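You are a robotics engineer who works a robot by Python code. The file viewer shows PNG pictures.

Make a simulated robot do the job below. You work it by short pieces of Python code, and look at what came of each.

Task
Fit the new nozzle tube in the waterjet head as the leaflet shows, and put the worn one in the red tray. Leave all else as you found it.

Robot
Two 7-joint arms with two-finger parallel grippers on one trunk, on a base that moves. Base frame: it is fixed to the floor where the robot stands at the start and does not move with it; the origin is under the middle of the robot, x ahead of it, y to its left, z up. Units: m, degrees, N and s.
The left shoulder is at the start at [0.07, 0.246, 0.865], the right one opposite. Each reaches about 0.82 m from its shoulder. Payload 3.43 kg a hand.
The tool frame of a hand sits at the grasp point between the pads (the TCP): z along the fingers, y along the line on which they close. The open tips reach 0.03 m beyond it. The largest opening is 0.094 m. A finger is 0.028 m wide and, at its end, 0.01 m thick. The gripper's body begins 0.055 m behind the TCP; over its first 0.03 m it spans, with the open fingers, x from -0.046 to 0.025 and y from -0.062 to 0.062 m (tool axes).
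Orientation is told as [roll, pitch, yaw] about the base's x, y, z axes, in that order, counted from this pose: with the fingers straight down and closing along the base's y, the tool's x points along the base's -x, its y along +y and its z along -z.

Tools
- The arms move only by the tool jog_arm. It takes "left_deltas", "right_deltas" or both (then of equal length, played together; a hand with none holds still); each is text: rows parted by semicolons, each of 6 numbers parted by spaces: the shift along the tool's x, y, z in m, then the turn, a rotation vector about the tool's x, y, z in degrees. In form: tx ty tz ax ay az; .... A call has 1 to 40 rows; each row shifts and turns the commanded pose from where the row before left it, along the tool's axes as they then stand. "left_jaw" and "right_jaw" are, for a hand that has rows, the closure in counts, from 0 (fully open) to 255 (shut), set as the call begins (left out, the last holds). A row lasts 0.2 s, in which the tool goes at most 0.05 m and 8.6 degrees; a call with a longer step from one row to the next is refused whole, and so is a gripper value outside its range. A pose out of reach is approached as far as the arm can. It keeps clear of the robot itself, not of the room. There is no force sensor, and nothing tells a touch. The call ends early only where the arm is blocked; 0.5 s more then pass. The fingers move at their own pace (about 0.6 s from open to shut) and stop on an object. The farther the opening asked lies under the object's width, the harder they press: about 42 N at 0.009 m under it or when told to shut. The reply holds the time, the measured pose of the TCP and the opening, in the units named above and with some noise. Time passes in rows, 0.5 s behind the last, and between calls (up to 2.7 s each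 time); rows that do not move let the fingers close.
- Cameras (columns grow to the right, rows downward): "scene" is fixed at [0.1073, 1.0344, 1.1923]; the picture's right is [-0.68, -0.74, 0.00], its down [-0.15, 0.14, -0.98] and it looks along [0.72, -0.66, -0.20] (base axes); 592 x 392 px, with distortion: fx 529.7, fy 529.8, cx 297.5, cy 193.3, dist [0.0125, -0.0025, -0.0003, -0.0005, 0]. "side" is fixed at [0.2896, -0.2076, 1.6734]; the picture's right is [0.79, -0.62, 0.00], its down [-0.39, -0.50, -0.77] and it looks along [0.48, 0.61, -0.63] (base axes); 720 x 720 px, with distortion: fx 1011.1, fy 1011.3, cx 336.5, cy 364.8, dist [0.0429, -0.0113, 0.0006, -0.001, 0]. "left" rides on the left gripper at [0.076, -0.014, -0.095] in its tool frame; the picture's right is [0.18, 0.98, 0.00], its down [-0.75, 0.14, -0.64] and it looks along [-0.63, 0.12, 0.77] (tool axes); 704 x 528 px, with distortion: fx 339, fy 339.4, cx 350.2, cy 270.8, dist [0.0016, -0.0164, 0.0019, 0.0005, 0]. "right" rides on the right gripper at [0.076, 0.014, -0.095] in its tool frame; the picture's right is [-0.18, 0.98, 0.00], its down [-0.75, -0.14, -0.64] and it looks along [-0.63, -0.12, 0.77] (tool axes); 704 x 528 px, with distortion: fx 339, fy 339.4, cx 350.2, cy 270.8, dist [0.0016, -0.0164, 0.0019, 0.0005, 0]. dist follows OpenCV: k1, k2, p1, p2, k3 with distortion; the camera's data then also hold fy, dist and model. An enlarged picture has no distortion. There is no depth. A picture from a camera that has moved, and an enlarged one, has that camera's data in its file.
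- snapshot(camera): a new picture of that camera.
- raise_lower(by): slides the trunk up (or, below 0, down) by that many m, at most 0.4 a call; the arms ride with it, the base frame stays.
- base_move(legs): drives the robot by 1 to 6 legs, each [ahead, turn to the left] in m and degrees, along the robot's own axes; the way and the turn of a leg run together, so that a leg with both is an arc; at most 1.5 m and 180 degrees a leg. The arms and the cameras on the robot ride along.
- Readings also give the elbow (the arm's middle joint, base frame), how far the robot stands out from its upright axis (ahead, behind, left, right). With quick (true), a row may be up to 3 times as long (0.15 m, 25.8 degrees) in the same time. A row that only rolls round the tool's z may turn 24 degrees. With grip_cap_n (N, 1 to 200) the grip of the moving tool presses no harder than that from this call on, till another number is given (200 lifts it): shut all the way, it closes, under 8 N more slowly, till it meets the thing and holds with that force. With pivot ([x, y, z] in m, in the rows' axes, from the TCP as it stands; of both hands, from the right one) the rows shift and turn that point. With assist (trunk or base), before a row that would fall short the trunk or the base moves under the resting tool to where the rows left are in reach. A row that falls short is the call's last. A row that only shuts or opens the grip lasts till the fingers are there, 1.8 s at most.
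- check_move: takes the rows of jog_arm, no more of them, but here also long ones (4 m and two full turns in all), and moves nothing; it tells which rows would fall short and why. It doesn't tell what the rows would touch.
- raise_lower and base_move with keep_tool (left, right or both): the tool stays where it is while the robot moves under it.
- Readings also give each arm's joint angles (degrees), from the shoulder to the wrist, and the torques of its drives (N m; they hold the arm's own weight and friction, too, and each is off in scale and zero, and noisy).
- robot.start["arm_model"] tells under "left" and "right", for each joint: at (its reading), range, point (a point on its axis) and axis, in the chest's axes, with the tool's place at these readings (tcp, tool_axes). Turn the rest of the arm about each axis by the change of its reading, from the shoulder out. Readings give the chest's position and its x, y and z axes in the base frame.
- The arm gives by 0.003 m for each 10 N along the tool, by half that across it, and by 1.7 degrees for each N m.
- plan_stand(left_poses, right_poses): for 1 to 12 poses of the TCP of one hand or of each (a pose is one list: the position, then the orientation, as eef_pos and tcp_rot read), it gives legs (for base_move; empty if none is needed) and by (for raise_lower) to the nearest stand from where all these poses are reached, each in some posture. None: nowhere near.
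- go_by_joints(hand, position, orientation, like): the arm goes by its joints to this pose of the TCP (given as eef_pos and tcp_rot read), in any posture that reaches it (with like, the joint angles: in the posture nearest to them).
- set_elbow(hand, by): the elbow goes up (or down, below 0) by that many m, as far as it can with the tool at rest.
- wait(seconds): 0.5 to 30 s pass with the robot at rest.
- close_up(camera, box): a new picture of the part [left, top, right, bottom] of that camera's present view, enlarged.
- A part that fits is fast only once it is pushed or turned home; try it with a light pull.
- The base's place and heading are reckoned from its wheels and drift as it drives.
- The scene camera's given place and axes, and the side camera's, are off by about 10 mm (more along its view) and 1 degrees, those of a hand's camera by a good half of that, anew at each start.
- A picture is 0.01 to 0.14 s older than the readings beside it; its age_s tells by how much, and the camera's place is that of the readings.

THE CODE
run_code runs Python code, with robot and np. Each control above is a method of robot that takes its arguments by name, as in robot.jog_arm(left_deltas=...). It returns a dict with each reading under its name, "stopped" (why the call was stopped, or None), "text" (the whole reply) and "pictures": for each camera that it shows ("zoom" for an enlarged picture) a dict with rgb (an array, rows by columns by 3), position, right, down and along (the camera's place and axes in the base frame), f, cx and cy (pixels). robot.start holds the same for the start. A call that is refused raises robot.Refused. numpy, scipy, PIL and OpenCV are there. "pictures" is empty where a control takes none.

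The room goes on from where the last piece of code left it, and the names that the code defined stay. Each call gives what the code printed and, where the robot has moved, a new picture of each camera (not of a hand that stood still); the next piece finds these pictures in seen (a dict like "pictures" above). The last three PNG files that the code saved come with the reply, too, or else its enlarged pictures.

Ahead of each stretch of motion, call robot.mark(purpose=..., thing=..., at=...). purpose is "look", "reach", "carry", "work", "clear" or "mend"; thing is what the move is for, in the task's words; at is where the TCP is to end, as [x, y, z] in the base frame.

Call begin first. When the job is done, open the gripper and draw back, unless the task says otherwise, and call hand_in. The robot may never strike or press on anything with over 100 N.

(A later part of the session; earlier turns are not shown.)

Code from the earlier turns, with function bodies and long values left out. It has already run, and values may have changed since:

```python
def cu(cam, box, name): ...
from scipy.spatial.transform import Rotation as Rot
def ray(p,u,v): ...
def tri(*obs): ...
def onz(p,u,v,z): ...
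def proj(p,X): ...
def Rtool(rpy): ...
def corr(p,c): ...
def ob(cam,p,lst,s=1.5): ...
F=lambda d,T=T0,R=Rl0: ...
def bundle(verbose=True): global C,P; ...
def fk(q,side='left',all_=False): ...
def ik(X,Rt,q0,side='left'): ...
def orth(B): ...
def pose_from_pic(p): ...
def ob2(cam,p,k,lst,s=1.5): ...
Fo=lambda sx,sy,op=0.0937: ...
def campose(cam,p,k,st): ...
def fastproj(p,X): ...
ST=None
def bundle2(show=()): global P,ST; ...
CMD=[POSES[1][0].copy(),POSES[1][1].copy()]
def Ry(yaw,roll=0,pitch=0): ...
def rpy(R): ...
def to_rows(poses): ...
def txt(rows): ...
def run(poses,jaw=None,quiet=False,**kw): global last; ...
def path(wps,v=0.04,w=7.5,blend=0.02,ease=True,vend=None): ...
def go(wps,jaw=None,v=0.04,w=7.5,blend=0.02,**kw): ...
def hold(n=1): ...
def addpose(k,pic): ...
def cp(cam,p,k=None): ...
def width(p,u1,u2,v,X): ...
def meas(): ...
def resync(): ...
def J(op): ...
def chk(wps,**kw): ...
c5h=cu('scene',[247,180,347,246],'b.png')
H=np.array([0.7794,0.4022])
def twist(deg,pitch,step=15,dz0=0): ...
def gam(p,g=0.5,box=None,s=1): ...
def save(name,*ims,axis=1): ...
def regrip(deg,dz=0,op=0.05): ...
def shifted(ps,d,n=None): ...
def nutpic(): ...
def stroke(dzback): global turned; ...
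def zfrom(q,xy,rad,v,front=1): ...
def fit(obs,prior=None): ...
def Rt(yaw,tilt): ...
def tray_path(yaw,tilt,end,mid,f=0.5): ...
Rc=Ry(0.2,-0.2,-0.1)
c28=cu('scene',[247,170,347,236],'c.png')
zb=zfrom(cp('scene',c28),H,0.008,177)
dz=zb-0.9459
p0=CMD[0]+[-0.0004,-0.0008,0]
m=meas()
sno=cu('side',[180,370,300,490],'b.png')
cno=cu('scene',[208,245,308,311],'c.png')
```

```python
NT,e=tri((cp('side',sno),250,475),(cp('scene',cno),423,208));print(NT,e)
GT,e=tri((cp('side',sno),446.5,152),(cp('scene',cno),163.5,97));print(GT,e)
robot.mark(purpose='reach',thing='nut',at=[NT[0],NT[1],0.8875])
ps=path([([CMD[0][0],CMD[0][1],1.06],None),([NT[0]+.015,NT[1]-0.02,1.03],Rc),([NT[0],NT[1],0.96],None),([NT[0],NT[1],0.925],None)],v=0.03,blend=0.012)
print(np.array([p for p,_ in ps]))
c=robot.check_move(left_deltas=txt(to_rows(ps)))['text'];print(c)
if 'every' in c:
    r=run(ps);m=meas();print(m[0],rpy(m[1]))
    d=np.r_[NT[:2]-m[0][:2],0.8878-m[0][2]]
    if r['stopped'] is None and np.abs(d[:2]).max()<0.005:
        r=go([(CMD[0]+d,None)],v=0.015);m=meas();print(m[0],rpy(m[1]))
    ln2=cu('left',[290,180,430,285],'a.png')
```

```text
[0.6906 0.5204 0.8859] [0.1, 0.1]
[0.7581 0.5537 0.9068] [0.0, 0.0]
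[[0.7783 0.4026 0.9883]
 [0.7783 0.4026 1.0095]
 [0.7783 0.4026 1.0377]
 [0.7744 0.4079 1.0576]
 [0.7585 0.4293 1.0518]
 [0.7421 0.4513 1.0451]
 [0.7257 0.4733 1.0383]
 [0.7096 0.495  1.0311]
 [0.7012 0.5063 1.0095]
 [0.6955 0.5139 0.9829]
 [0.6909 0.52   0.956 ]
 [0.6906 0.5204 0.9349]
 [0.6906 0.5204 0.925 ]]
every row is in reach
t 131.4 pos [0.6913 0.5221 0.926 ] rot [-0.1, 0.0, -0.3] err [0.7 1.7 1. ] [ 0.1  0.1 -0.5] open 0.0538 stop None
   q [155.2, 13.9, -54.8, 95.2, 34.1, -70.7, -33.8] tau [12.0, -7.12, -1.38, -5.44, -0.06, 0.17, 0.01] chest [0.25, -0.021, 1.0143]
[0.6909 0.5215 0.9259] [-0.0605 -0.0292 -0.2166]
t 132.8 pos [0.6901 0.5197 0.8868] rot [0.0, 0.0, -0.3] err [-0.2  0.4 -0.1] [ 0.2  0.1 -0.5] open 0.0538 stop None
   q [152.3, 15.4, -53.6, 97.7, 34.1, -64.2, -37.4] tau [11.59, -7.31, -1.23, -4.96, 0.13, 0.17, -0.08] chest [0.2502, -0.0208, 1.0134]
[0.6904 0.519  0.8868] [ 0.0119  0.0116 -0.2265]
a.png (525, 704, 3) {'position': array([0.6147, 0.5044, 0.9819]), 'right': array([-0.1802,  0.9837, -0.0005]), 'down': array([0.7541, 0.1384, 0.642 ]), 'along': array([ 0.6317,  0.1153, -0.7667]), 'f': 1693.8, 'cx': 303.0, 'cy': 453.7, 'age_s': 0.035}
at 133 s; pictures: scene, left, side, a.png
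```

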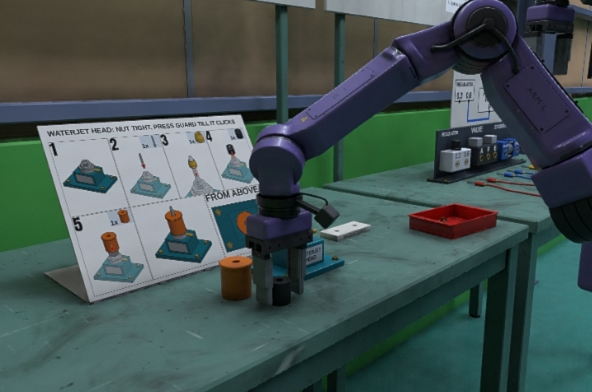

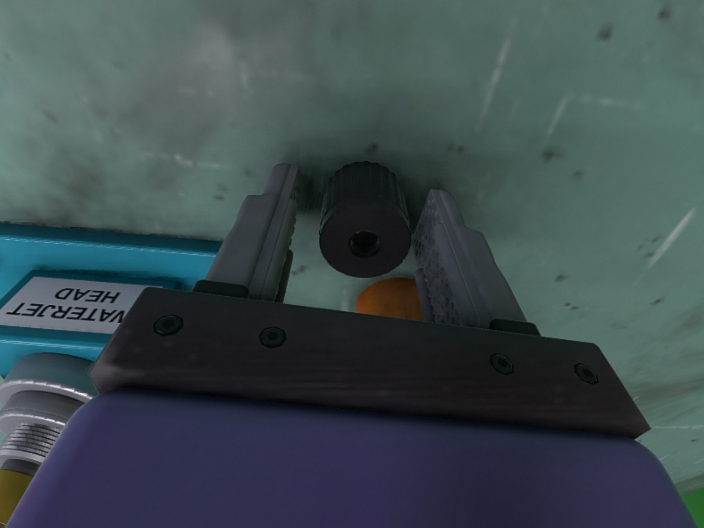

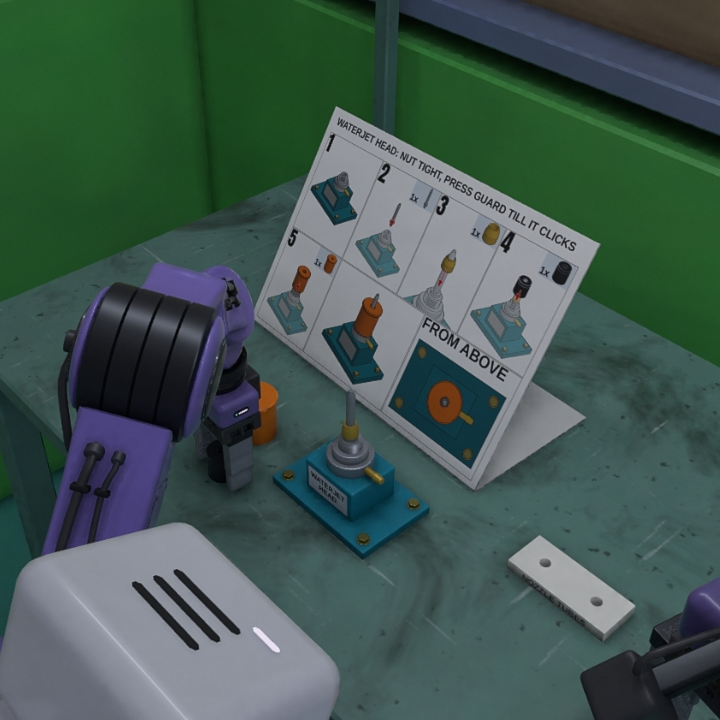

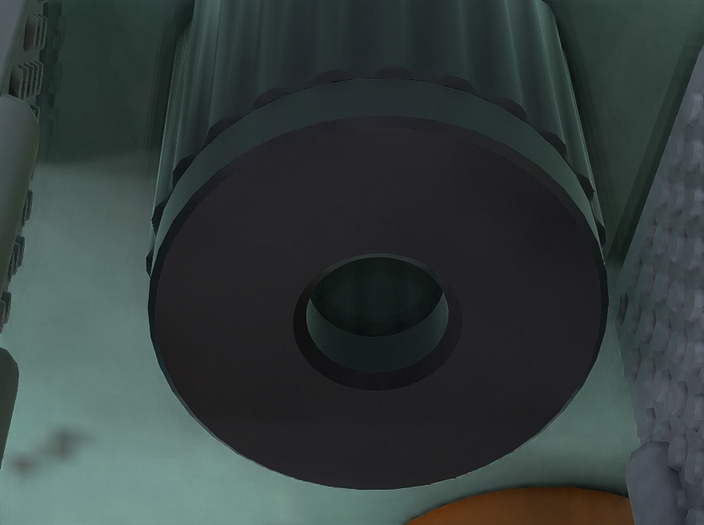

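```python
def intool(p,u,v,ztool):
    q=campose('left',p,(np.zeros(3),np.eye(3)),ST);return onz(q,u,v,ztool)
o=intool(ln2,378,320,0.8868-0.8859+0.0003);print(o)
d=CMD[1]@np.array([o[0],o[1],0]);print(d)
r=run([(CMD[0]+d,CMD[1])]*3,jaw=255)
NG=meas();print(NG[0])
ln3=cu('left',[290,180,430,285],'a.png')
def Rz(y): return Rot.from_euler('z',y,degrees=True).as_matrix()@Rc
ps=path([([CMD[0][0],CMD[0][1],0.96],Rz(25)),([0.715,0.49,1.062],Rz(80)),([H[0],H[1],1.066],Rz(160)),([H[0],H[1],1.048],Rz(172))],v=0.03,w=7.8,blend=0.03)
print(np.array([np.r_[p,rpy(r_)[2]] for p,r_ in ps]))
print(robot.check_move(left_deltas=txt(to_rows(ps)))['text'])
```

```text
[0.0008 0.0016 0.0012]
[-0.0008  0.0016 -0.    ]
t 133.7 pos [0.6898 0.5193 0.8879] rot [0.0, 0.0, -0.3] err [ 0.3 -1.6  1. ] [ 0.2  0.1 -0.5] open 0.034 stop None
   q [152.3, 15.6, -53.7, 97.6, 34.1, -64.2, -37.5] tau [11.28, -6.94, -1.05, -5.45, 0.1, 0.17, 0.06] chest [0.2498, -0.0209, 1.0134]
[0.6898 0.5196 0.8878]
a.png (525, 704, 3) {'position': array([0.6139, 0.5061, 0.9828]), 'right': array([-0.1798,  0.9837,  0.0004]), 'down': array([0.7543, 0.1376, 0.6419]), 'along': array([ 0.6314,  0.1157, -0.7668]), 'f': 1693.8, 'cx': 303.0, 'cy': 453.7, 'age_s': 0.022}
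[[  0.6895   0.5209   0.8944   2.7948]
 [  0.6895   0.5209   0.9107   8.3552]
 [  0.6895   0.5209   0.9324  15.769 ]
 [  0.69     0.5202   0.953   23.1828]
 [  0.6921   0.5177   0.9698  30.5966]
 [  0.6955   0.5137   0.9838  38.0103]
 [  0.6989   0.5095   0.9975  45.4241]
 [  0.7023   0.5053   1.0113  52.8379]
 [  0.7058   0.5012   1.025   60.2517]
 [  0.7092   0.497    1.0388  67.6655]
 [  0.7127   0.4927   1.0521  75.0793]
 [  0.7172   0.487    1.0604  82.4931]
 [  0.7228   0.4793   1.0625  89.9069]
 [  0.7288   0.4712   1.0629  97.3207]
 [  0.7348   0.4631   1.0632 104.7345]
 [  0.7407   0.4549   1.0636 112.1483]
 [  0.7467   0.4468   1.064  119.5621]
 [  0.7527   0.4387   1.0643 126.9759]
 [  0.7586   0.4305   1.0647 134.3897]
 [  0.7646   0.4224   1.0651 141.8034]
 [  0.7706   0.4143   1.0655 149.2172]
 [  0.7763   0.4064   1.0654 156.631 ]
 [  0.7792   0.4024   1.0599 164.0448]
 [  0.7794   0.4022   1.0519 169.6052]
 [  0.7794   0.4022   1.048  172.2   ]]
every row is in reach
at 134 s; pictures: scene, left, side, a.png
```

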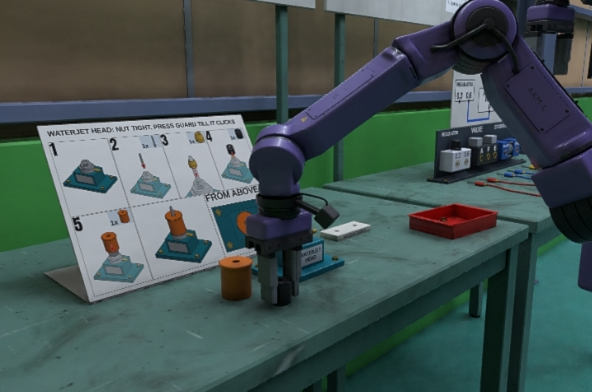

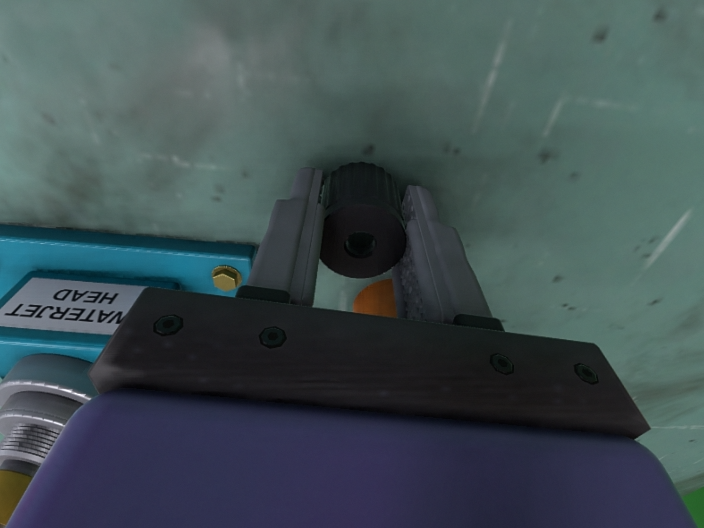

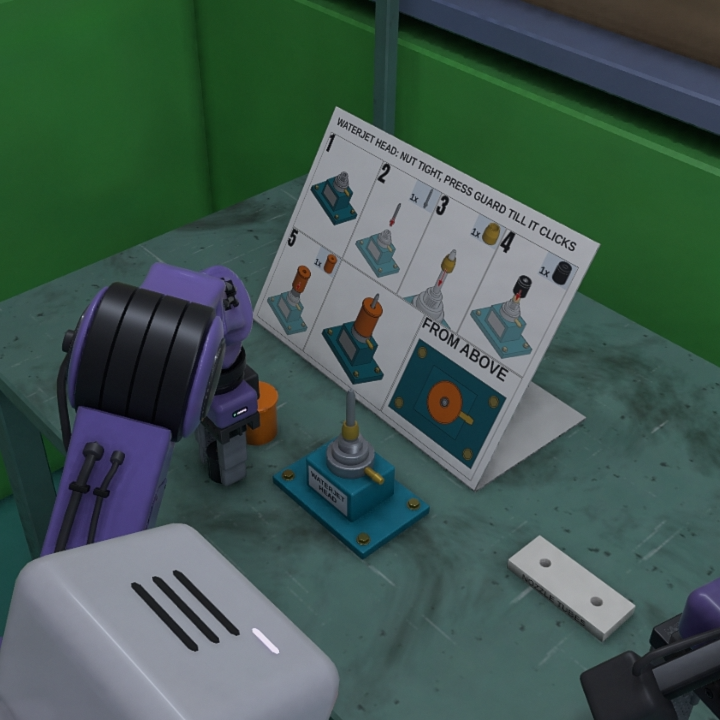

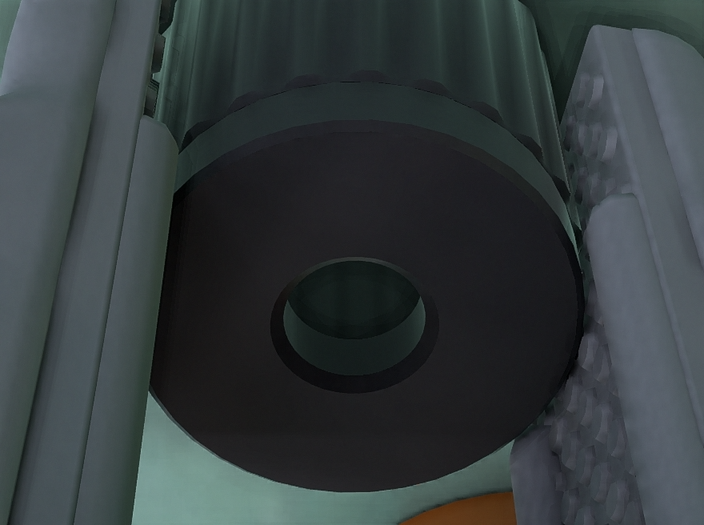

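```python
robot.mark(purpose='carry',thing='nut',at=[H[0],H[1],0.976])
r=run(ps);m=meas();print(m[0],rpy(m[1]))
l31=cu('left',[250,20,480,192],'a.png')
s31=cu('side',[290,330,410,450],'b.png')
c31=cu('scene',[247,150,347,216],'c.png')
```

```text
t 139.2 pos [0.7799 0.4024 1.0457] rot [-0.3, 0.0, 171.7] err [ 0.5  0.2 -2.3] [ 0.1 -0.1 -0.5] open 0.034 stop None
   q [140.1, -9.8, -64.5, 81.6, 72.7, -105.5, 155.5] tau [16.7, -2.72, -4.18, -5.2, 0.14, 0.07, 0.01] chest [0.2501, -0.0215, 1.0153]
[0.7804 0.4021 1.046 ] [ -0.2284  -0.0282 171.7616]
a.png (525, 704, 3) {'position': array([0.8582, 0.4045, 1.1413]), 'right': array([ 0.0411, -0.9991, -0.0039]), 'down': array([-0.7655, -0.0339,  0.6426]), 'along': array([-0.6423, -0.0235, -0.7661]), 'f': 1019.6, 'cx': 307.1, 'cy': 761.8, 'age_s': 0.046}
b.png (720, 720, 3) {'position': array([ 0.2896, -0.2076,  1.6734]), 'right': array([ 0.7882, -0.6155,  0.    ]), 'down': array([-0.3906, -0.5001, -0.7729]), 'along': array([ 0.4757,  0.6091, -0.6346]), 'f': 6069.4, 'cx': 278.9, 'cy': 208.6, 'age_s': 0.113}
c.png (393, 592, 3) {'position': array([0.1073, 1.0344, 1.1923]), 'right': array([-0.6775, -0.7355,  0.    ]), 'down': array([-0.1483,  0.1366, -0.9795]), 'along': array([ 0.7204, -0.6636, -0.2017]), 'f': 3138.2, 'cx': 298.8, 'cy': 257.3, 'age_s': 0.075}
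at 139 s; pictures: scene, left, side, a.png, b.png, c.png
```

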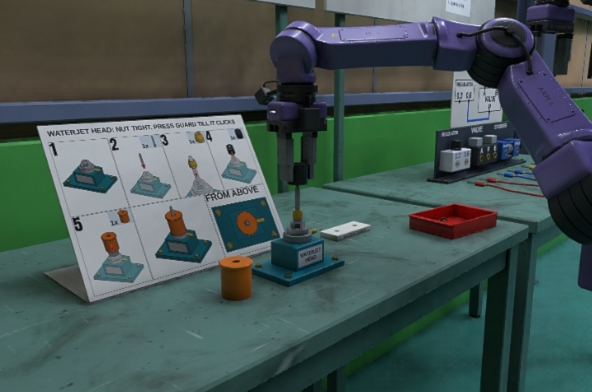

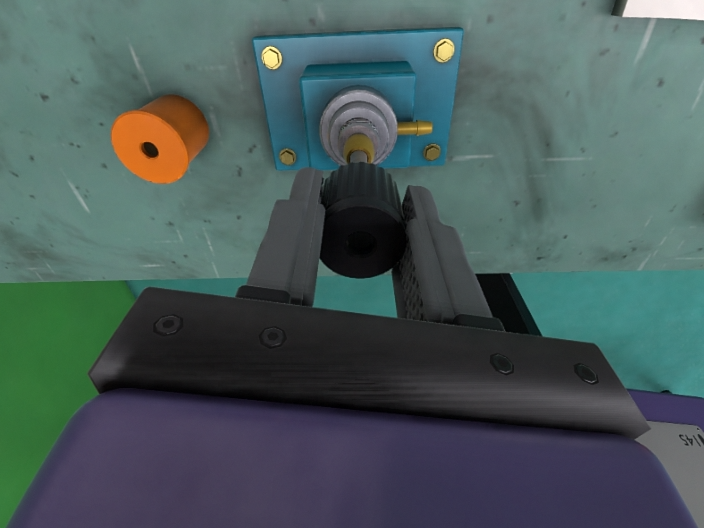

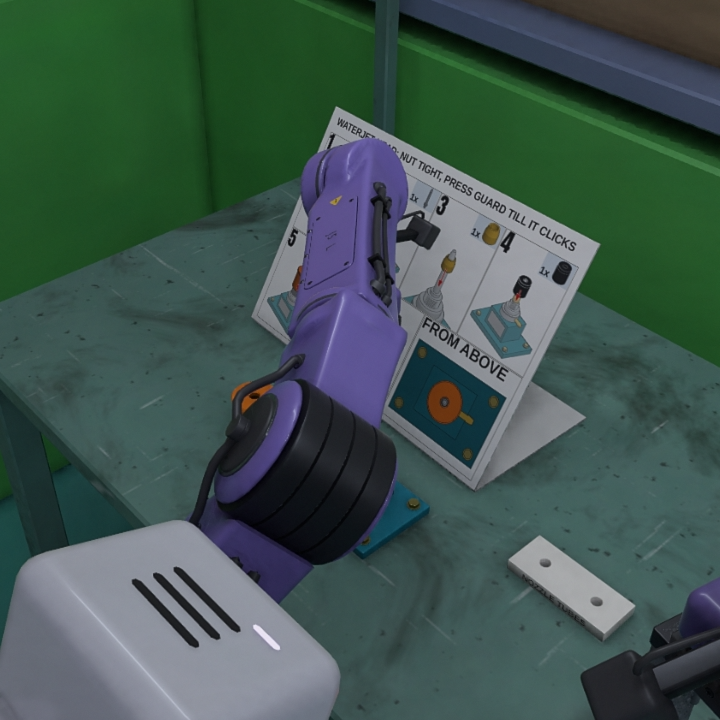

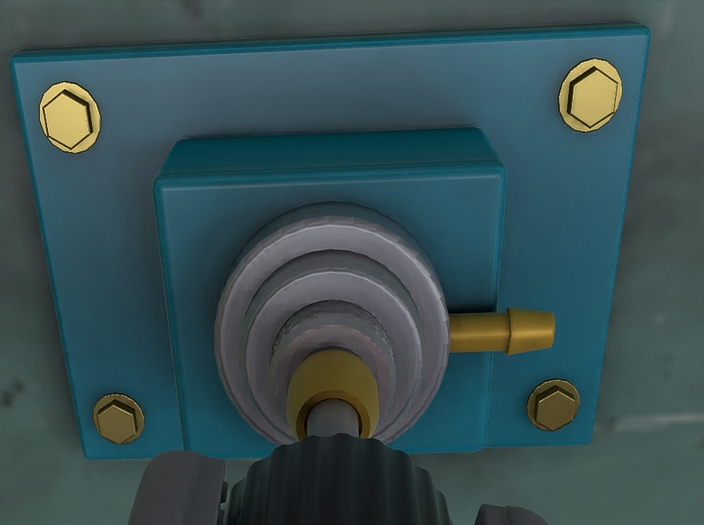

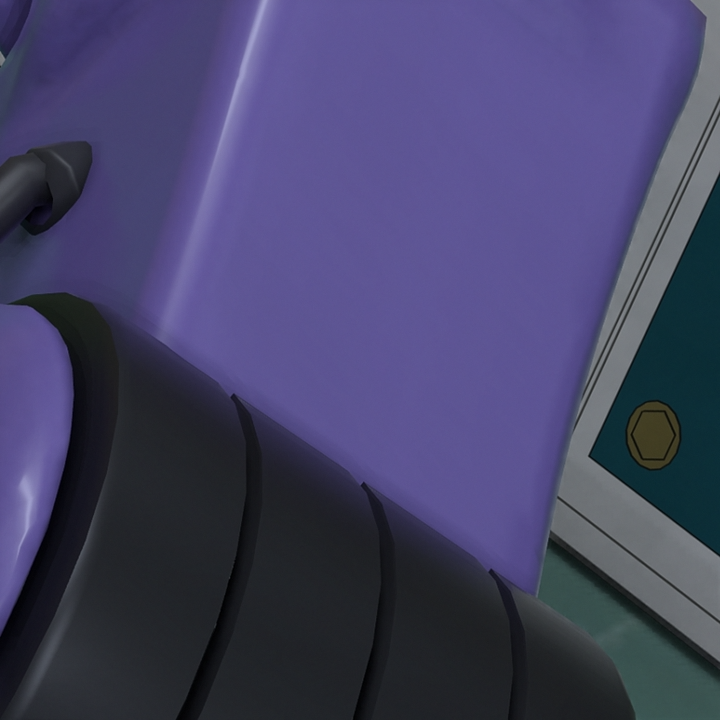

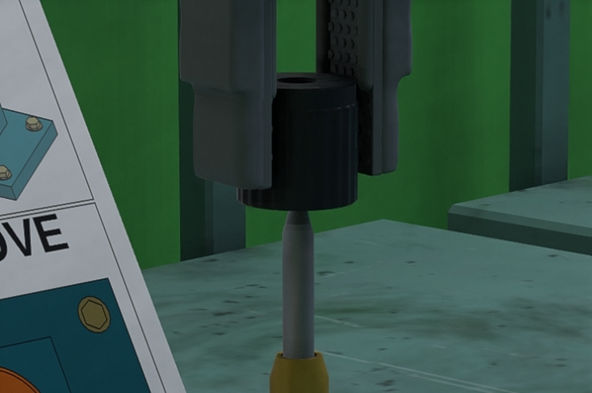

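```python
T,R=fit([('left',l31,[('b4',67,119),('b3',592,97),('b1',117,421),('b2',555,408)],1.5)])
o=intool(ln3,355,323,0.0015);print('nut in tool',o)
nb=T+R@np.array([o[0],o[1],0.02]);print('nut axis',nb, H-nb[:2], fastproj(cp('scene',c31),nb))
print('bottom',zfrom(cp('scene',c31),H,0.0175,211))
```

```text
fit [0.7804 0.402  1.0467] [ -0.2252  -0.0346 171.7586] res [ 0.  -0.1  1.1 -0.   0.1 -0.  -0.3 -0.3  1.1 -0.7 -0.4  1.1 -0.4  0.6]
nut in tool [-0.     -0.      0.0015]
nut axis [0.7804 0.4021 1.0267] [-0.001   0.0001] [295.1977 141.0788]
bottom 1.0091321701085647
at 139 s; pictures: none, as the robot has not moved
```

```python
p0=CMD[0]+[-0.0008,0.0001,0]
r=run([(p0-[0,0,z],CMD[1]) for z in (0.003,0.010,0.019,0.027,0.033,0.038,0.043,0.048)])
m=meas();print(m[0],rpy(m[1]))
l32=cu('left',[290,180,430,285],'a.png')
l32b=cu('left',[220,20,510,238],'b.png')
c32=cu('scene',[247,174,347,240],'c.png')
```

```text
t 141.2 pos [0.7795 0.4018 0.9995] rot [-0.2, -0.1, 171.7] err [ 0.9 -0.5 -0.5] [ 0.  -0.  -0.5] open 0.034 stop None
   q [136.1, -11.3, -64.5, 87.1, 73.9, -98.7, 149.2] tau [17.13, -3.08, -4.52, -4.79, 0.05, 0.21, -0.05] chest [0.2502, -0.0213, 1.0148]
[0.7805 0.4022 0.9999] [ -0.1881  -0.0891 171.7372]
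a.png (525, 704, 3) {'position': array([0.8588, 0.4053, 1.0952]), 'right': array([ 0.0402, -0.9992, -0.0042]), 'down': array([-0.7652, -0.0336,  0.6429]), 'along': array([-0.6425, -0.0226, -0.766 ]), 'f': 1693.8, 'cx': 303.0, 'cy': 453.7, 'age_s': 0.038}
b.png (525, 704, 3) {'position': array([0.8588, 0.4053, 1.0952]), 'right': array([ 0.0402, -0.9992, -0.0042]), 'down': array([-0.7652, -0.0336,  0.6429]), 'along': array([-0.6425, -0.0226, -0.766 ]), 'f': 804.8, 'cx': 316.5, 'cy': 602.6, 'age_s': 0.038}
c.png (393, 592, 3) {'position': array([0.1073, 1.0344, 1.1923]), 'right': array([-0.6775, -0.7355,  0.    ]), 'down': array([-0.1483,  0.1366, -0.9795]), 'along': array([ 0.7204, -0.6636, -0.2017]), 'f': 3138.2, 'cx': 298.8, 'cy': 115.1, 'age_s': 0.1}
at 141 s; pictures: scene, left, side, a.png, b.png, c.png
```

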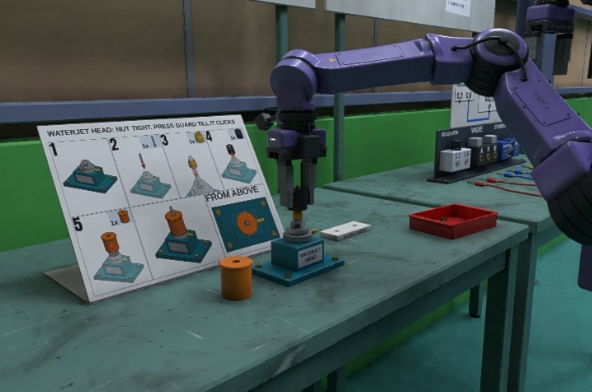

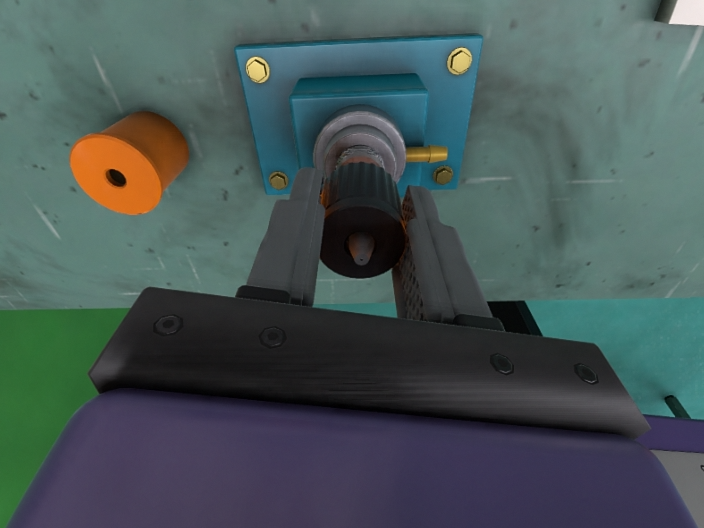

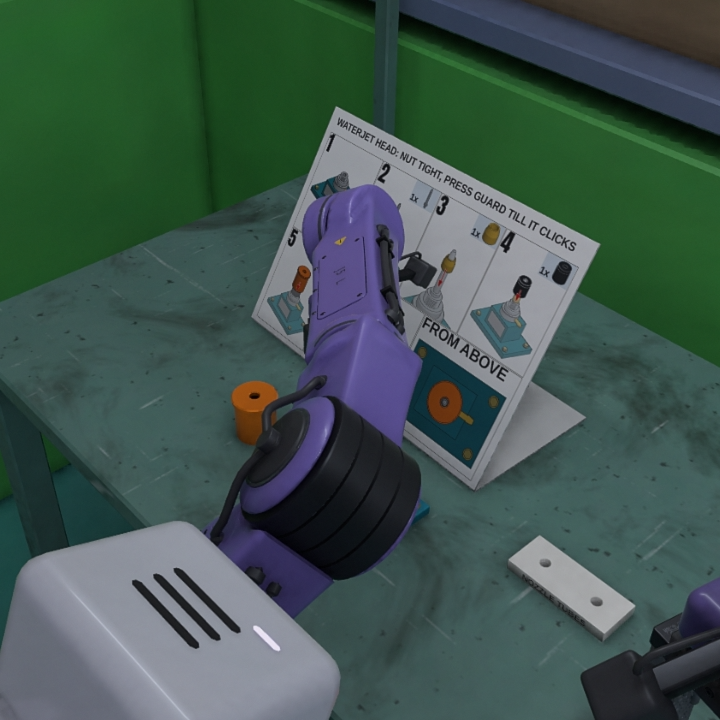

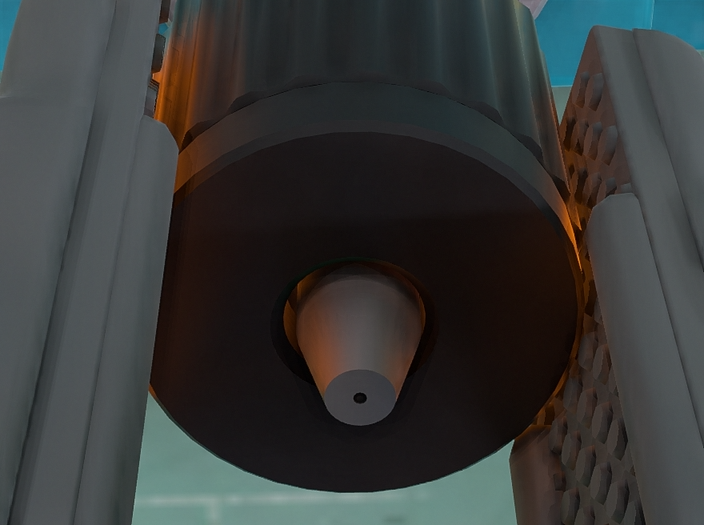

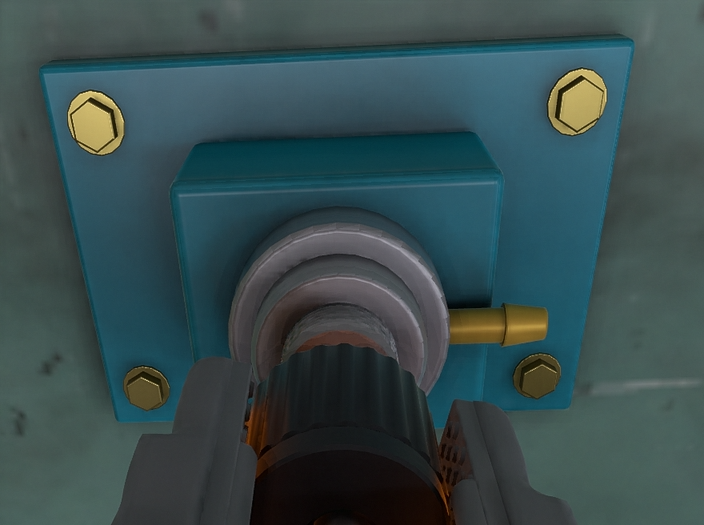

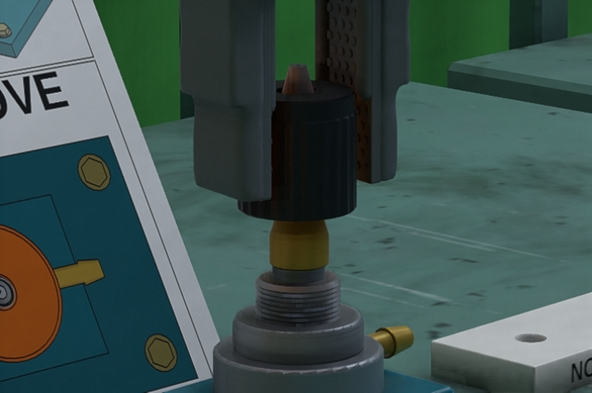

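```python
T,R=fit([('left',l32b,[('b4',93,123),('b3',580,103),('b1',145,390),('b2',539,377)],1.5)])
nb=T+R@np.array([0,0,0.02]);print('nut axis',nb, H-nb[:2], fastproj(cp('scene',c32),nb))
zb=zfrom(cp('scene',c32),H,0.0175,220);print('bottom',zb, 'tight bottom',zfrom(cp('scene',c5h),H,0.0175,285))
d=np.r_[np.clip(H-nb[:2],-0.001,0.001)*0.8,0]
dz=zb-(zfrom(cp('scene',c5h),H,0.0175,285)+0.006);print(d,dz)
p0=CMD[0]+d
r=run([(p0-[0,0,z],CMD[1]) for z in (0.003,0.008,0.013,0.017,dz-0.003,dz-0.001,dz+0.001,dz+0.002)])
m=meas();print(m[0],rpy(m[1]))
c33=nutpic()
```

```text
fit [0.7799 0.4024 1.0007] [ -0.1841  -0.1352 171.713 ] res [-0.9  0.2  1.4  0.   0.5 -0.2 -0.2 -0.   0.8 -0.6 -0.5  0.6 -0.4  1.5]
nut axis [0.7799 0.4024 0.9807] [-0.0005 -0.0002] [295.9846 150.928 ]
bottom 0.9637569521319777 tight bottom 0.9330549486344943
[-0.0004 -0.0002  0.    ] 0.024702003497483305
t 143.0 pos [0.7794 0.4023 0.978 ] rot [-0.2, -0.1, 171.6] err [1.2 0.2 4.7] [ 0.  -0.  -0.6] open 0.034 stop None
   q [134.6, -11.5, -63.5, 89.5, 73.8, -94.8, 146.5] tau [13.57, -1.55, -3.17, -1.77, -0.23, -0.44, 0.05] chest [0.25, -0.0218, 1.0149]
[0.78   0.402  0.9777] [ -0.1946  -0.0946 171.6198]
c.png (393, 592, 3) {'position': array([0.1073, 1.0344, 1.1923]), 'right': array([-0.6775, -0.7355,  0.    ]), 'down': array([-0.1483,  0.1366, -0.9795]), 'along': array([ 0.7204, -0.6636, -0.2017]), 'f': 3138.2, 'cx': 298.8, 'cy': 79.5, 'age_s': 0.091}
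at 143 s; pictures: scene, left, side, c.png
```

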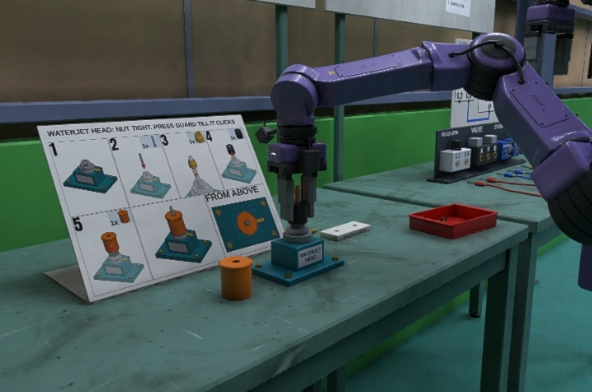

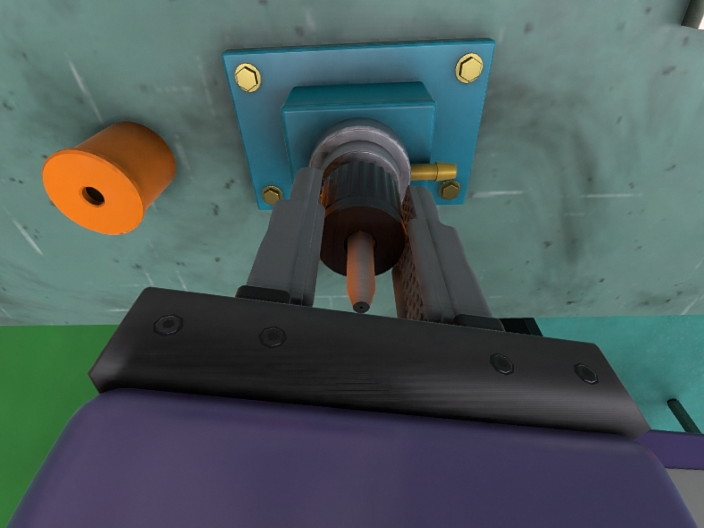

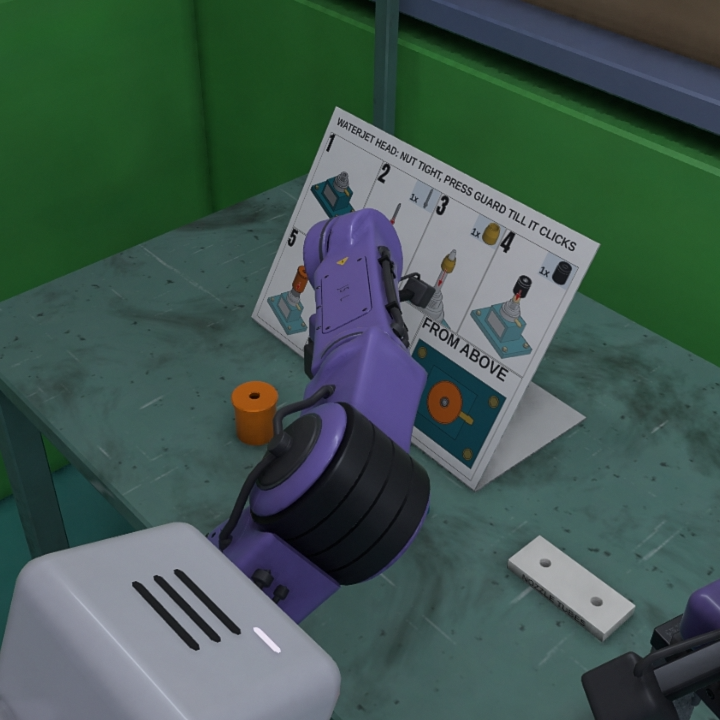

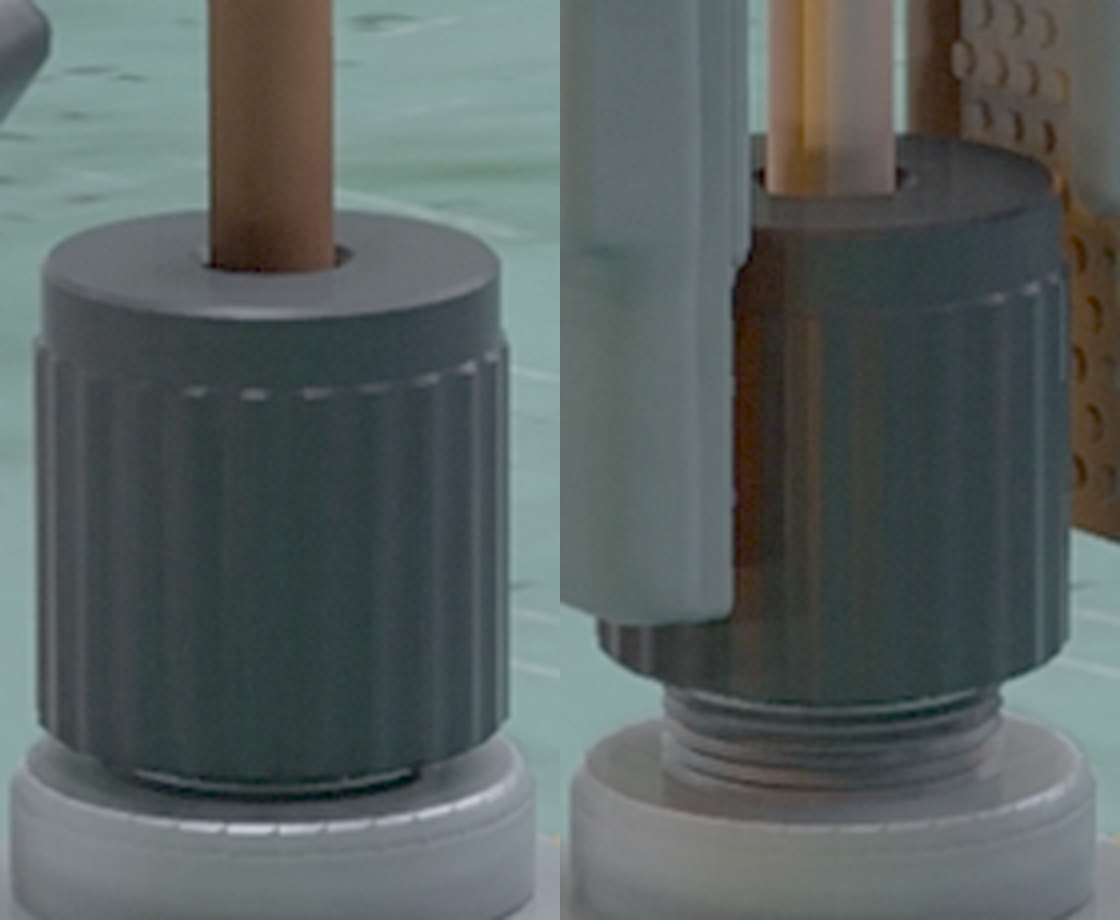

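```python
robot.mark(purpose='work',thing='nut',at=[H[0],H[1],0.971])
ps=shifted(twist(-327,0.0015,step=16),[0,0,0.001],6)
c=robot.check_move(left_deltas=txt(to_rows(ps)))['text'];print(c)
if 'every' in c:
    r=run(ps);screwed=327
    m=meas();print(m[0],rpy(m[1]))
    l34=cu('left',[290,180,430,285],'a.png')
    s34=cu('side',[290,380,410,500],'b.png')
    c34=nutpic()
```

```text
every row is in reach
t 147.9 pos [0.7802 0.4022 0.9741] rot [-0.2, 0.3, -154.9] err [2.  0.1 1.2] [ 0.1 -0.3 -0.1] open 0.034 stop None
   q [163.7, 18.9, -25.9, 89.8, 12.5, -79.3, -149.7] tau [10.72, -4.57, 2.07, -3.18, 0.15, -0.32, -0.12] chest [0.2496, -0.0213, 1.0153]
[0.7797 0.4027 0.9746] [  -0.1624    0.3234 -154.8867]
a.png (525, 704, 3) {'position': array([0.8417, 0.4477, 1.0705]), 'right': array([ 0.583 , -0.8125, -0.002 ]), 'down': array([-0.6253, -0.4502,  0.6374]), 'along': array([-0.5188, -0.3703, -0.7705]), 'f': 1693.8, 'cx': 303.0, 'cy': 453.7, 'age_s': 0.033}
b.png (720, 720, 3) {'position': array([ 0.2896, -0.2076,  1.6734]), 'right': array([ 0.7882, -0.6155,  0.    ]), 'down': array([-0.3906, -0.5001, -0.7729]), 'along': array([ 0.4757,  0.6091, -0.6346]), 'f': 6069.4, 'cx': 278.9, 'cy': -91.1, 'age_s': 0.067}
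c.png (393, 592, 3) {'position': array([0.1073, 1.0344, 1.1923]), 'right': array([-0.6775, -0.7355,  0.    ]), 'down': array([-0.1483,  0.1366, -0.9795]), 'along': array([ 0.7204, -0.6636, -0.2017]), 'f': 3138.2, 'cx': 298.8, 'cy': 79.5, 'age_s': 0.095}
at 148 s; pictures: scene, left, side, a.png, b.png, c.png
```

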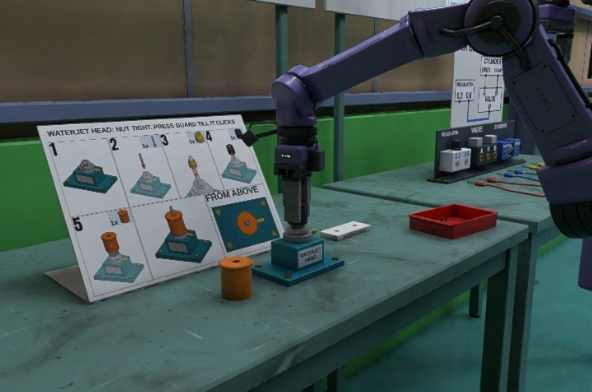

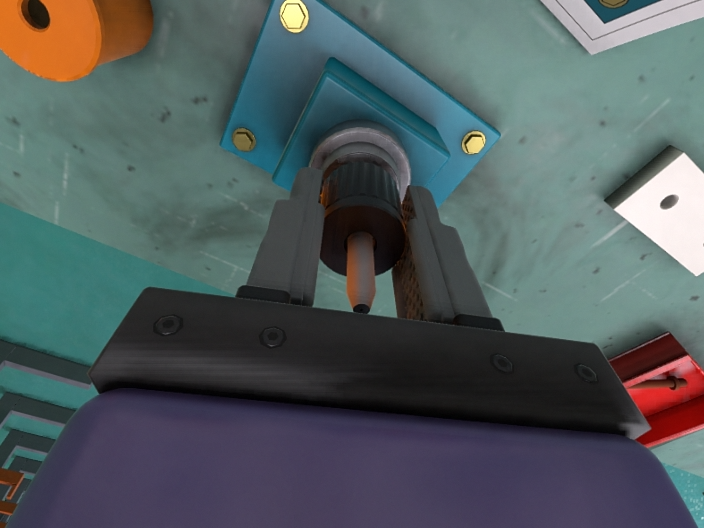

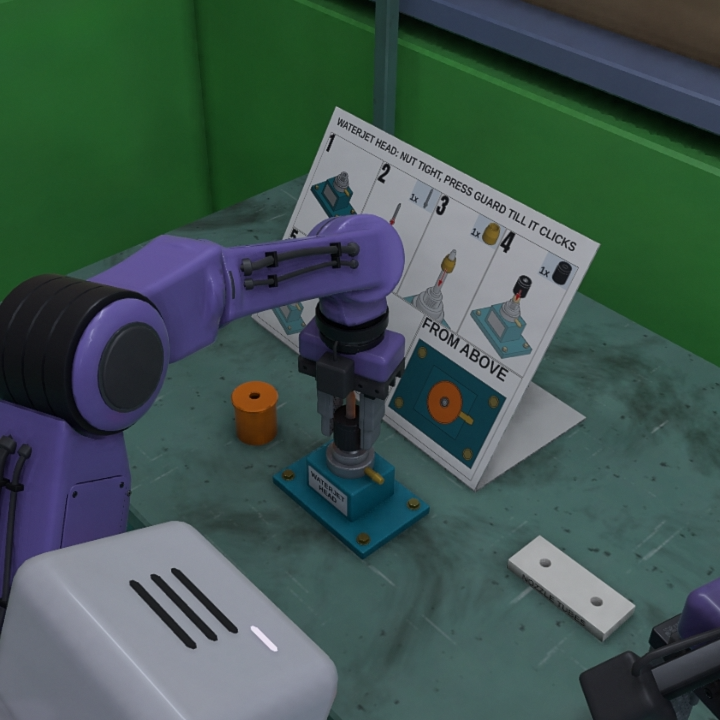

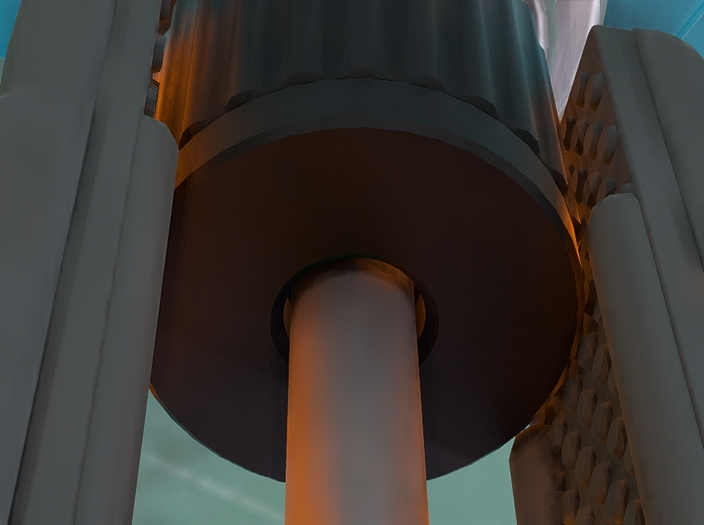

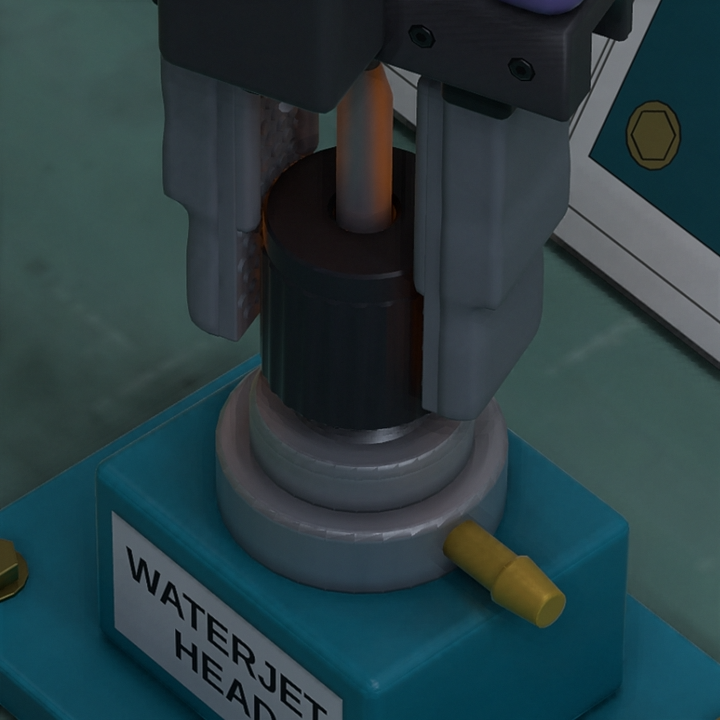

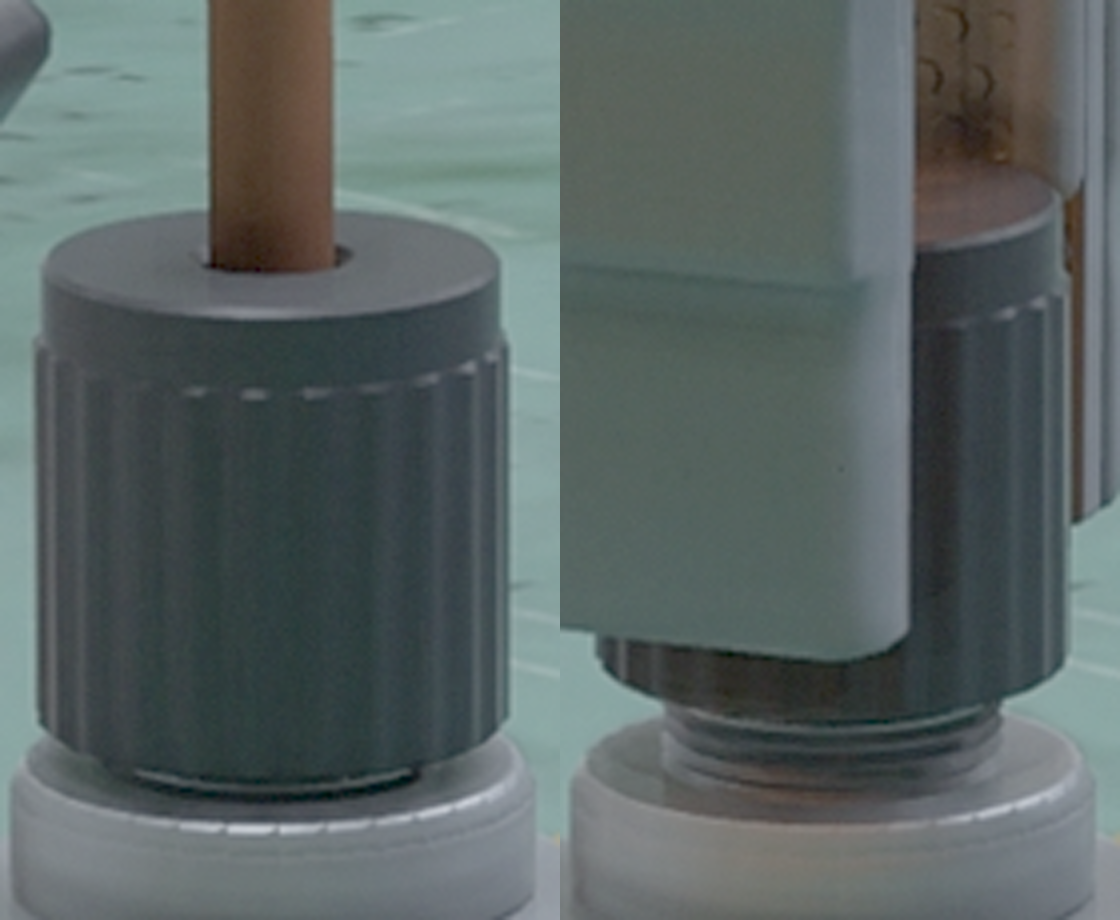

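```python
def down_stroke(deg=327,dzback=0.0,back=327):
    global screwed
    run(hold(1)+twist(back,0,step=22,dz0=dzback),jaw=J(0.05),quiet=True)
    run(hold(1),jaw=255,quiet=True)
    a=cu('left',[290,180,430,285],'a.png')
    run(twist(-deg,0.0015,step=18));screwed+=deg
    b=cu('left',[290,180,430,285],'a.png')
    save('a.png',gam(a,.6,(130,0,620,200),2),gam(b,.6,(130,0,620,200),2),axis=0)
down_stroke(dzback=0.001)
down_stroke()
print(screwed);c35=nutpic()
```

```text
t 152.1 pos [0.7785 0.4017 0.9729] rot [-0.3, -0.1, 172.2] err [ 0.3 -0.4 -1. ] [ 0.1 -0.  -0. ] open 0.0505 stop None
t 153.0 pos [0.7784 0.4018 0.973 ] rot [-0.3, -0.1, 172.2] err [ 0.2 -0.3 -0.9] [ 0.1 -0.  -0. ] open 0.0345 stop None
a.png (525, 704, 3) {'position': array([0.8564, 0.4062, 1.0675]), 'right': array([ 0.0464, -0.9989, -0.0058]), 'down': array([-0.7653, -0.0392,  0.6425]), 'along': array([-0.642 , -0.0254, -0.7663]), 'f': 1693.8, 'cx': 303.0, 'cy': 453.7, 'age_s': 0.039}
t 157.5 pos [0.7783 0.4012 0.9701] rot [-0.1, 0.1, -155.3] err [ 0.1 -0.9 -2.5] [-0.1 -0.1 -0.5] open 0.0345 stop None
   q [163.1, 17.7, -27.0, 90.3, 14.2, -78.6, -151.8] tau [15.34, -5.83, 0.64, -6.57, -0.59, 0.08, -0.09] chest [0.251, -0.0199, 1.0147]
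a.png (525, 704, 3) {'position': array([0.8419, 0.4471, 1.0665]), 'right': array([ 0.5784, -0.8158, -0.001 ]), 'down': array([-0.6257, -0.4444,  0.6412]), 'along': array([-0.5235, -0.3702, -0.7674]), 'f': 1693.8, 'cx': 303.0, 'cy': 453.7, 'age_s': 0.041}
t 161.6 pos [0.7797 0.4027 0.971 ] rot [-0.4, -0.1, 172.1] err [ 1.5  0.6 -1.6] [ 0.2 -0.  -0.1] open 0.0506 stop None
t 162.4 pos [0.7794 0.4028 0.9711] rot [-0.3, 0.0, 172.1] err [ 1.2  0.7 -1.5] [ 0.1 -0.1 -0.1] open 0.0349 stop None
a.png (525, 704, 3) {'position': array([0.8565, 0.4062, 1.0672]), 'right': array([ 0.048 , -0.9989, -0.0039]), 'down': array([-0.766 , -0.0393,  0.6417]), 'along': array([-0.6411, -0.0279, -0.7669]), 'f': 1693.8, 'cx': 303.0, 'cy': 453.7, 'age_s': 0.046}
t 166.9 pos [0.7798 0.402  0.9699] rot [-0.2, 0.4, -155.4] err [ 1.6 -0.1 -1.3] [ 0.1 -0.3 -0.6] open 0.0342 stop None
   q [162.3, 16.2, -28.2, 90.5, 16.2, -78.0, -153.6] tau [13.02, -4.81, 1.16, -5.21, -0.15, 0.04, -0.09] chest [0.2504, -0.02, 1.0149]
a.png (525, 704, 3) {'position': array([0.8423, 0.4461, 1.0658]), 'right': array([ 0.5768, -0.8169, -0.0014]), 'down': array([-0.6296, -0.4456,  0.6365]), 'along': array([-0.5206, -0.3662, -0.7713]), 'f': 1693.8, 'cx': 303.0, 'cy': 453.7, 'age_s': 0.032}
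981
c.png (393, 592, 3) {'position': array([0.1073, 1.0344, 1.1923]), 'right': array([-0.6775, -0.7355,  0.    ]), 'down': array([-0.1483,  0.1366, -0.9795]), 'along': array([ 0.7204, -0.6636, -0.2017]), 'f': 3138.2, 'cx': 298.8, 'cy': 79.5, 'age_s': 0.094}
at 167 s; pictures: scene, left, side, a.png, c.png
```

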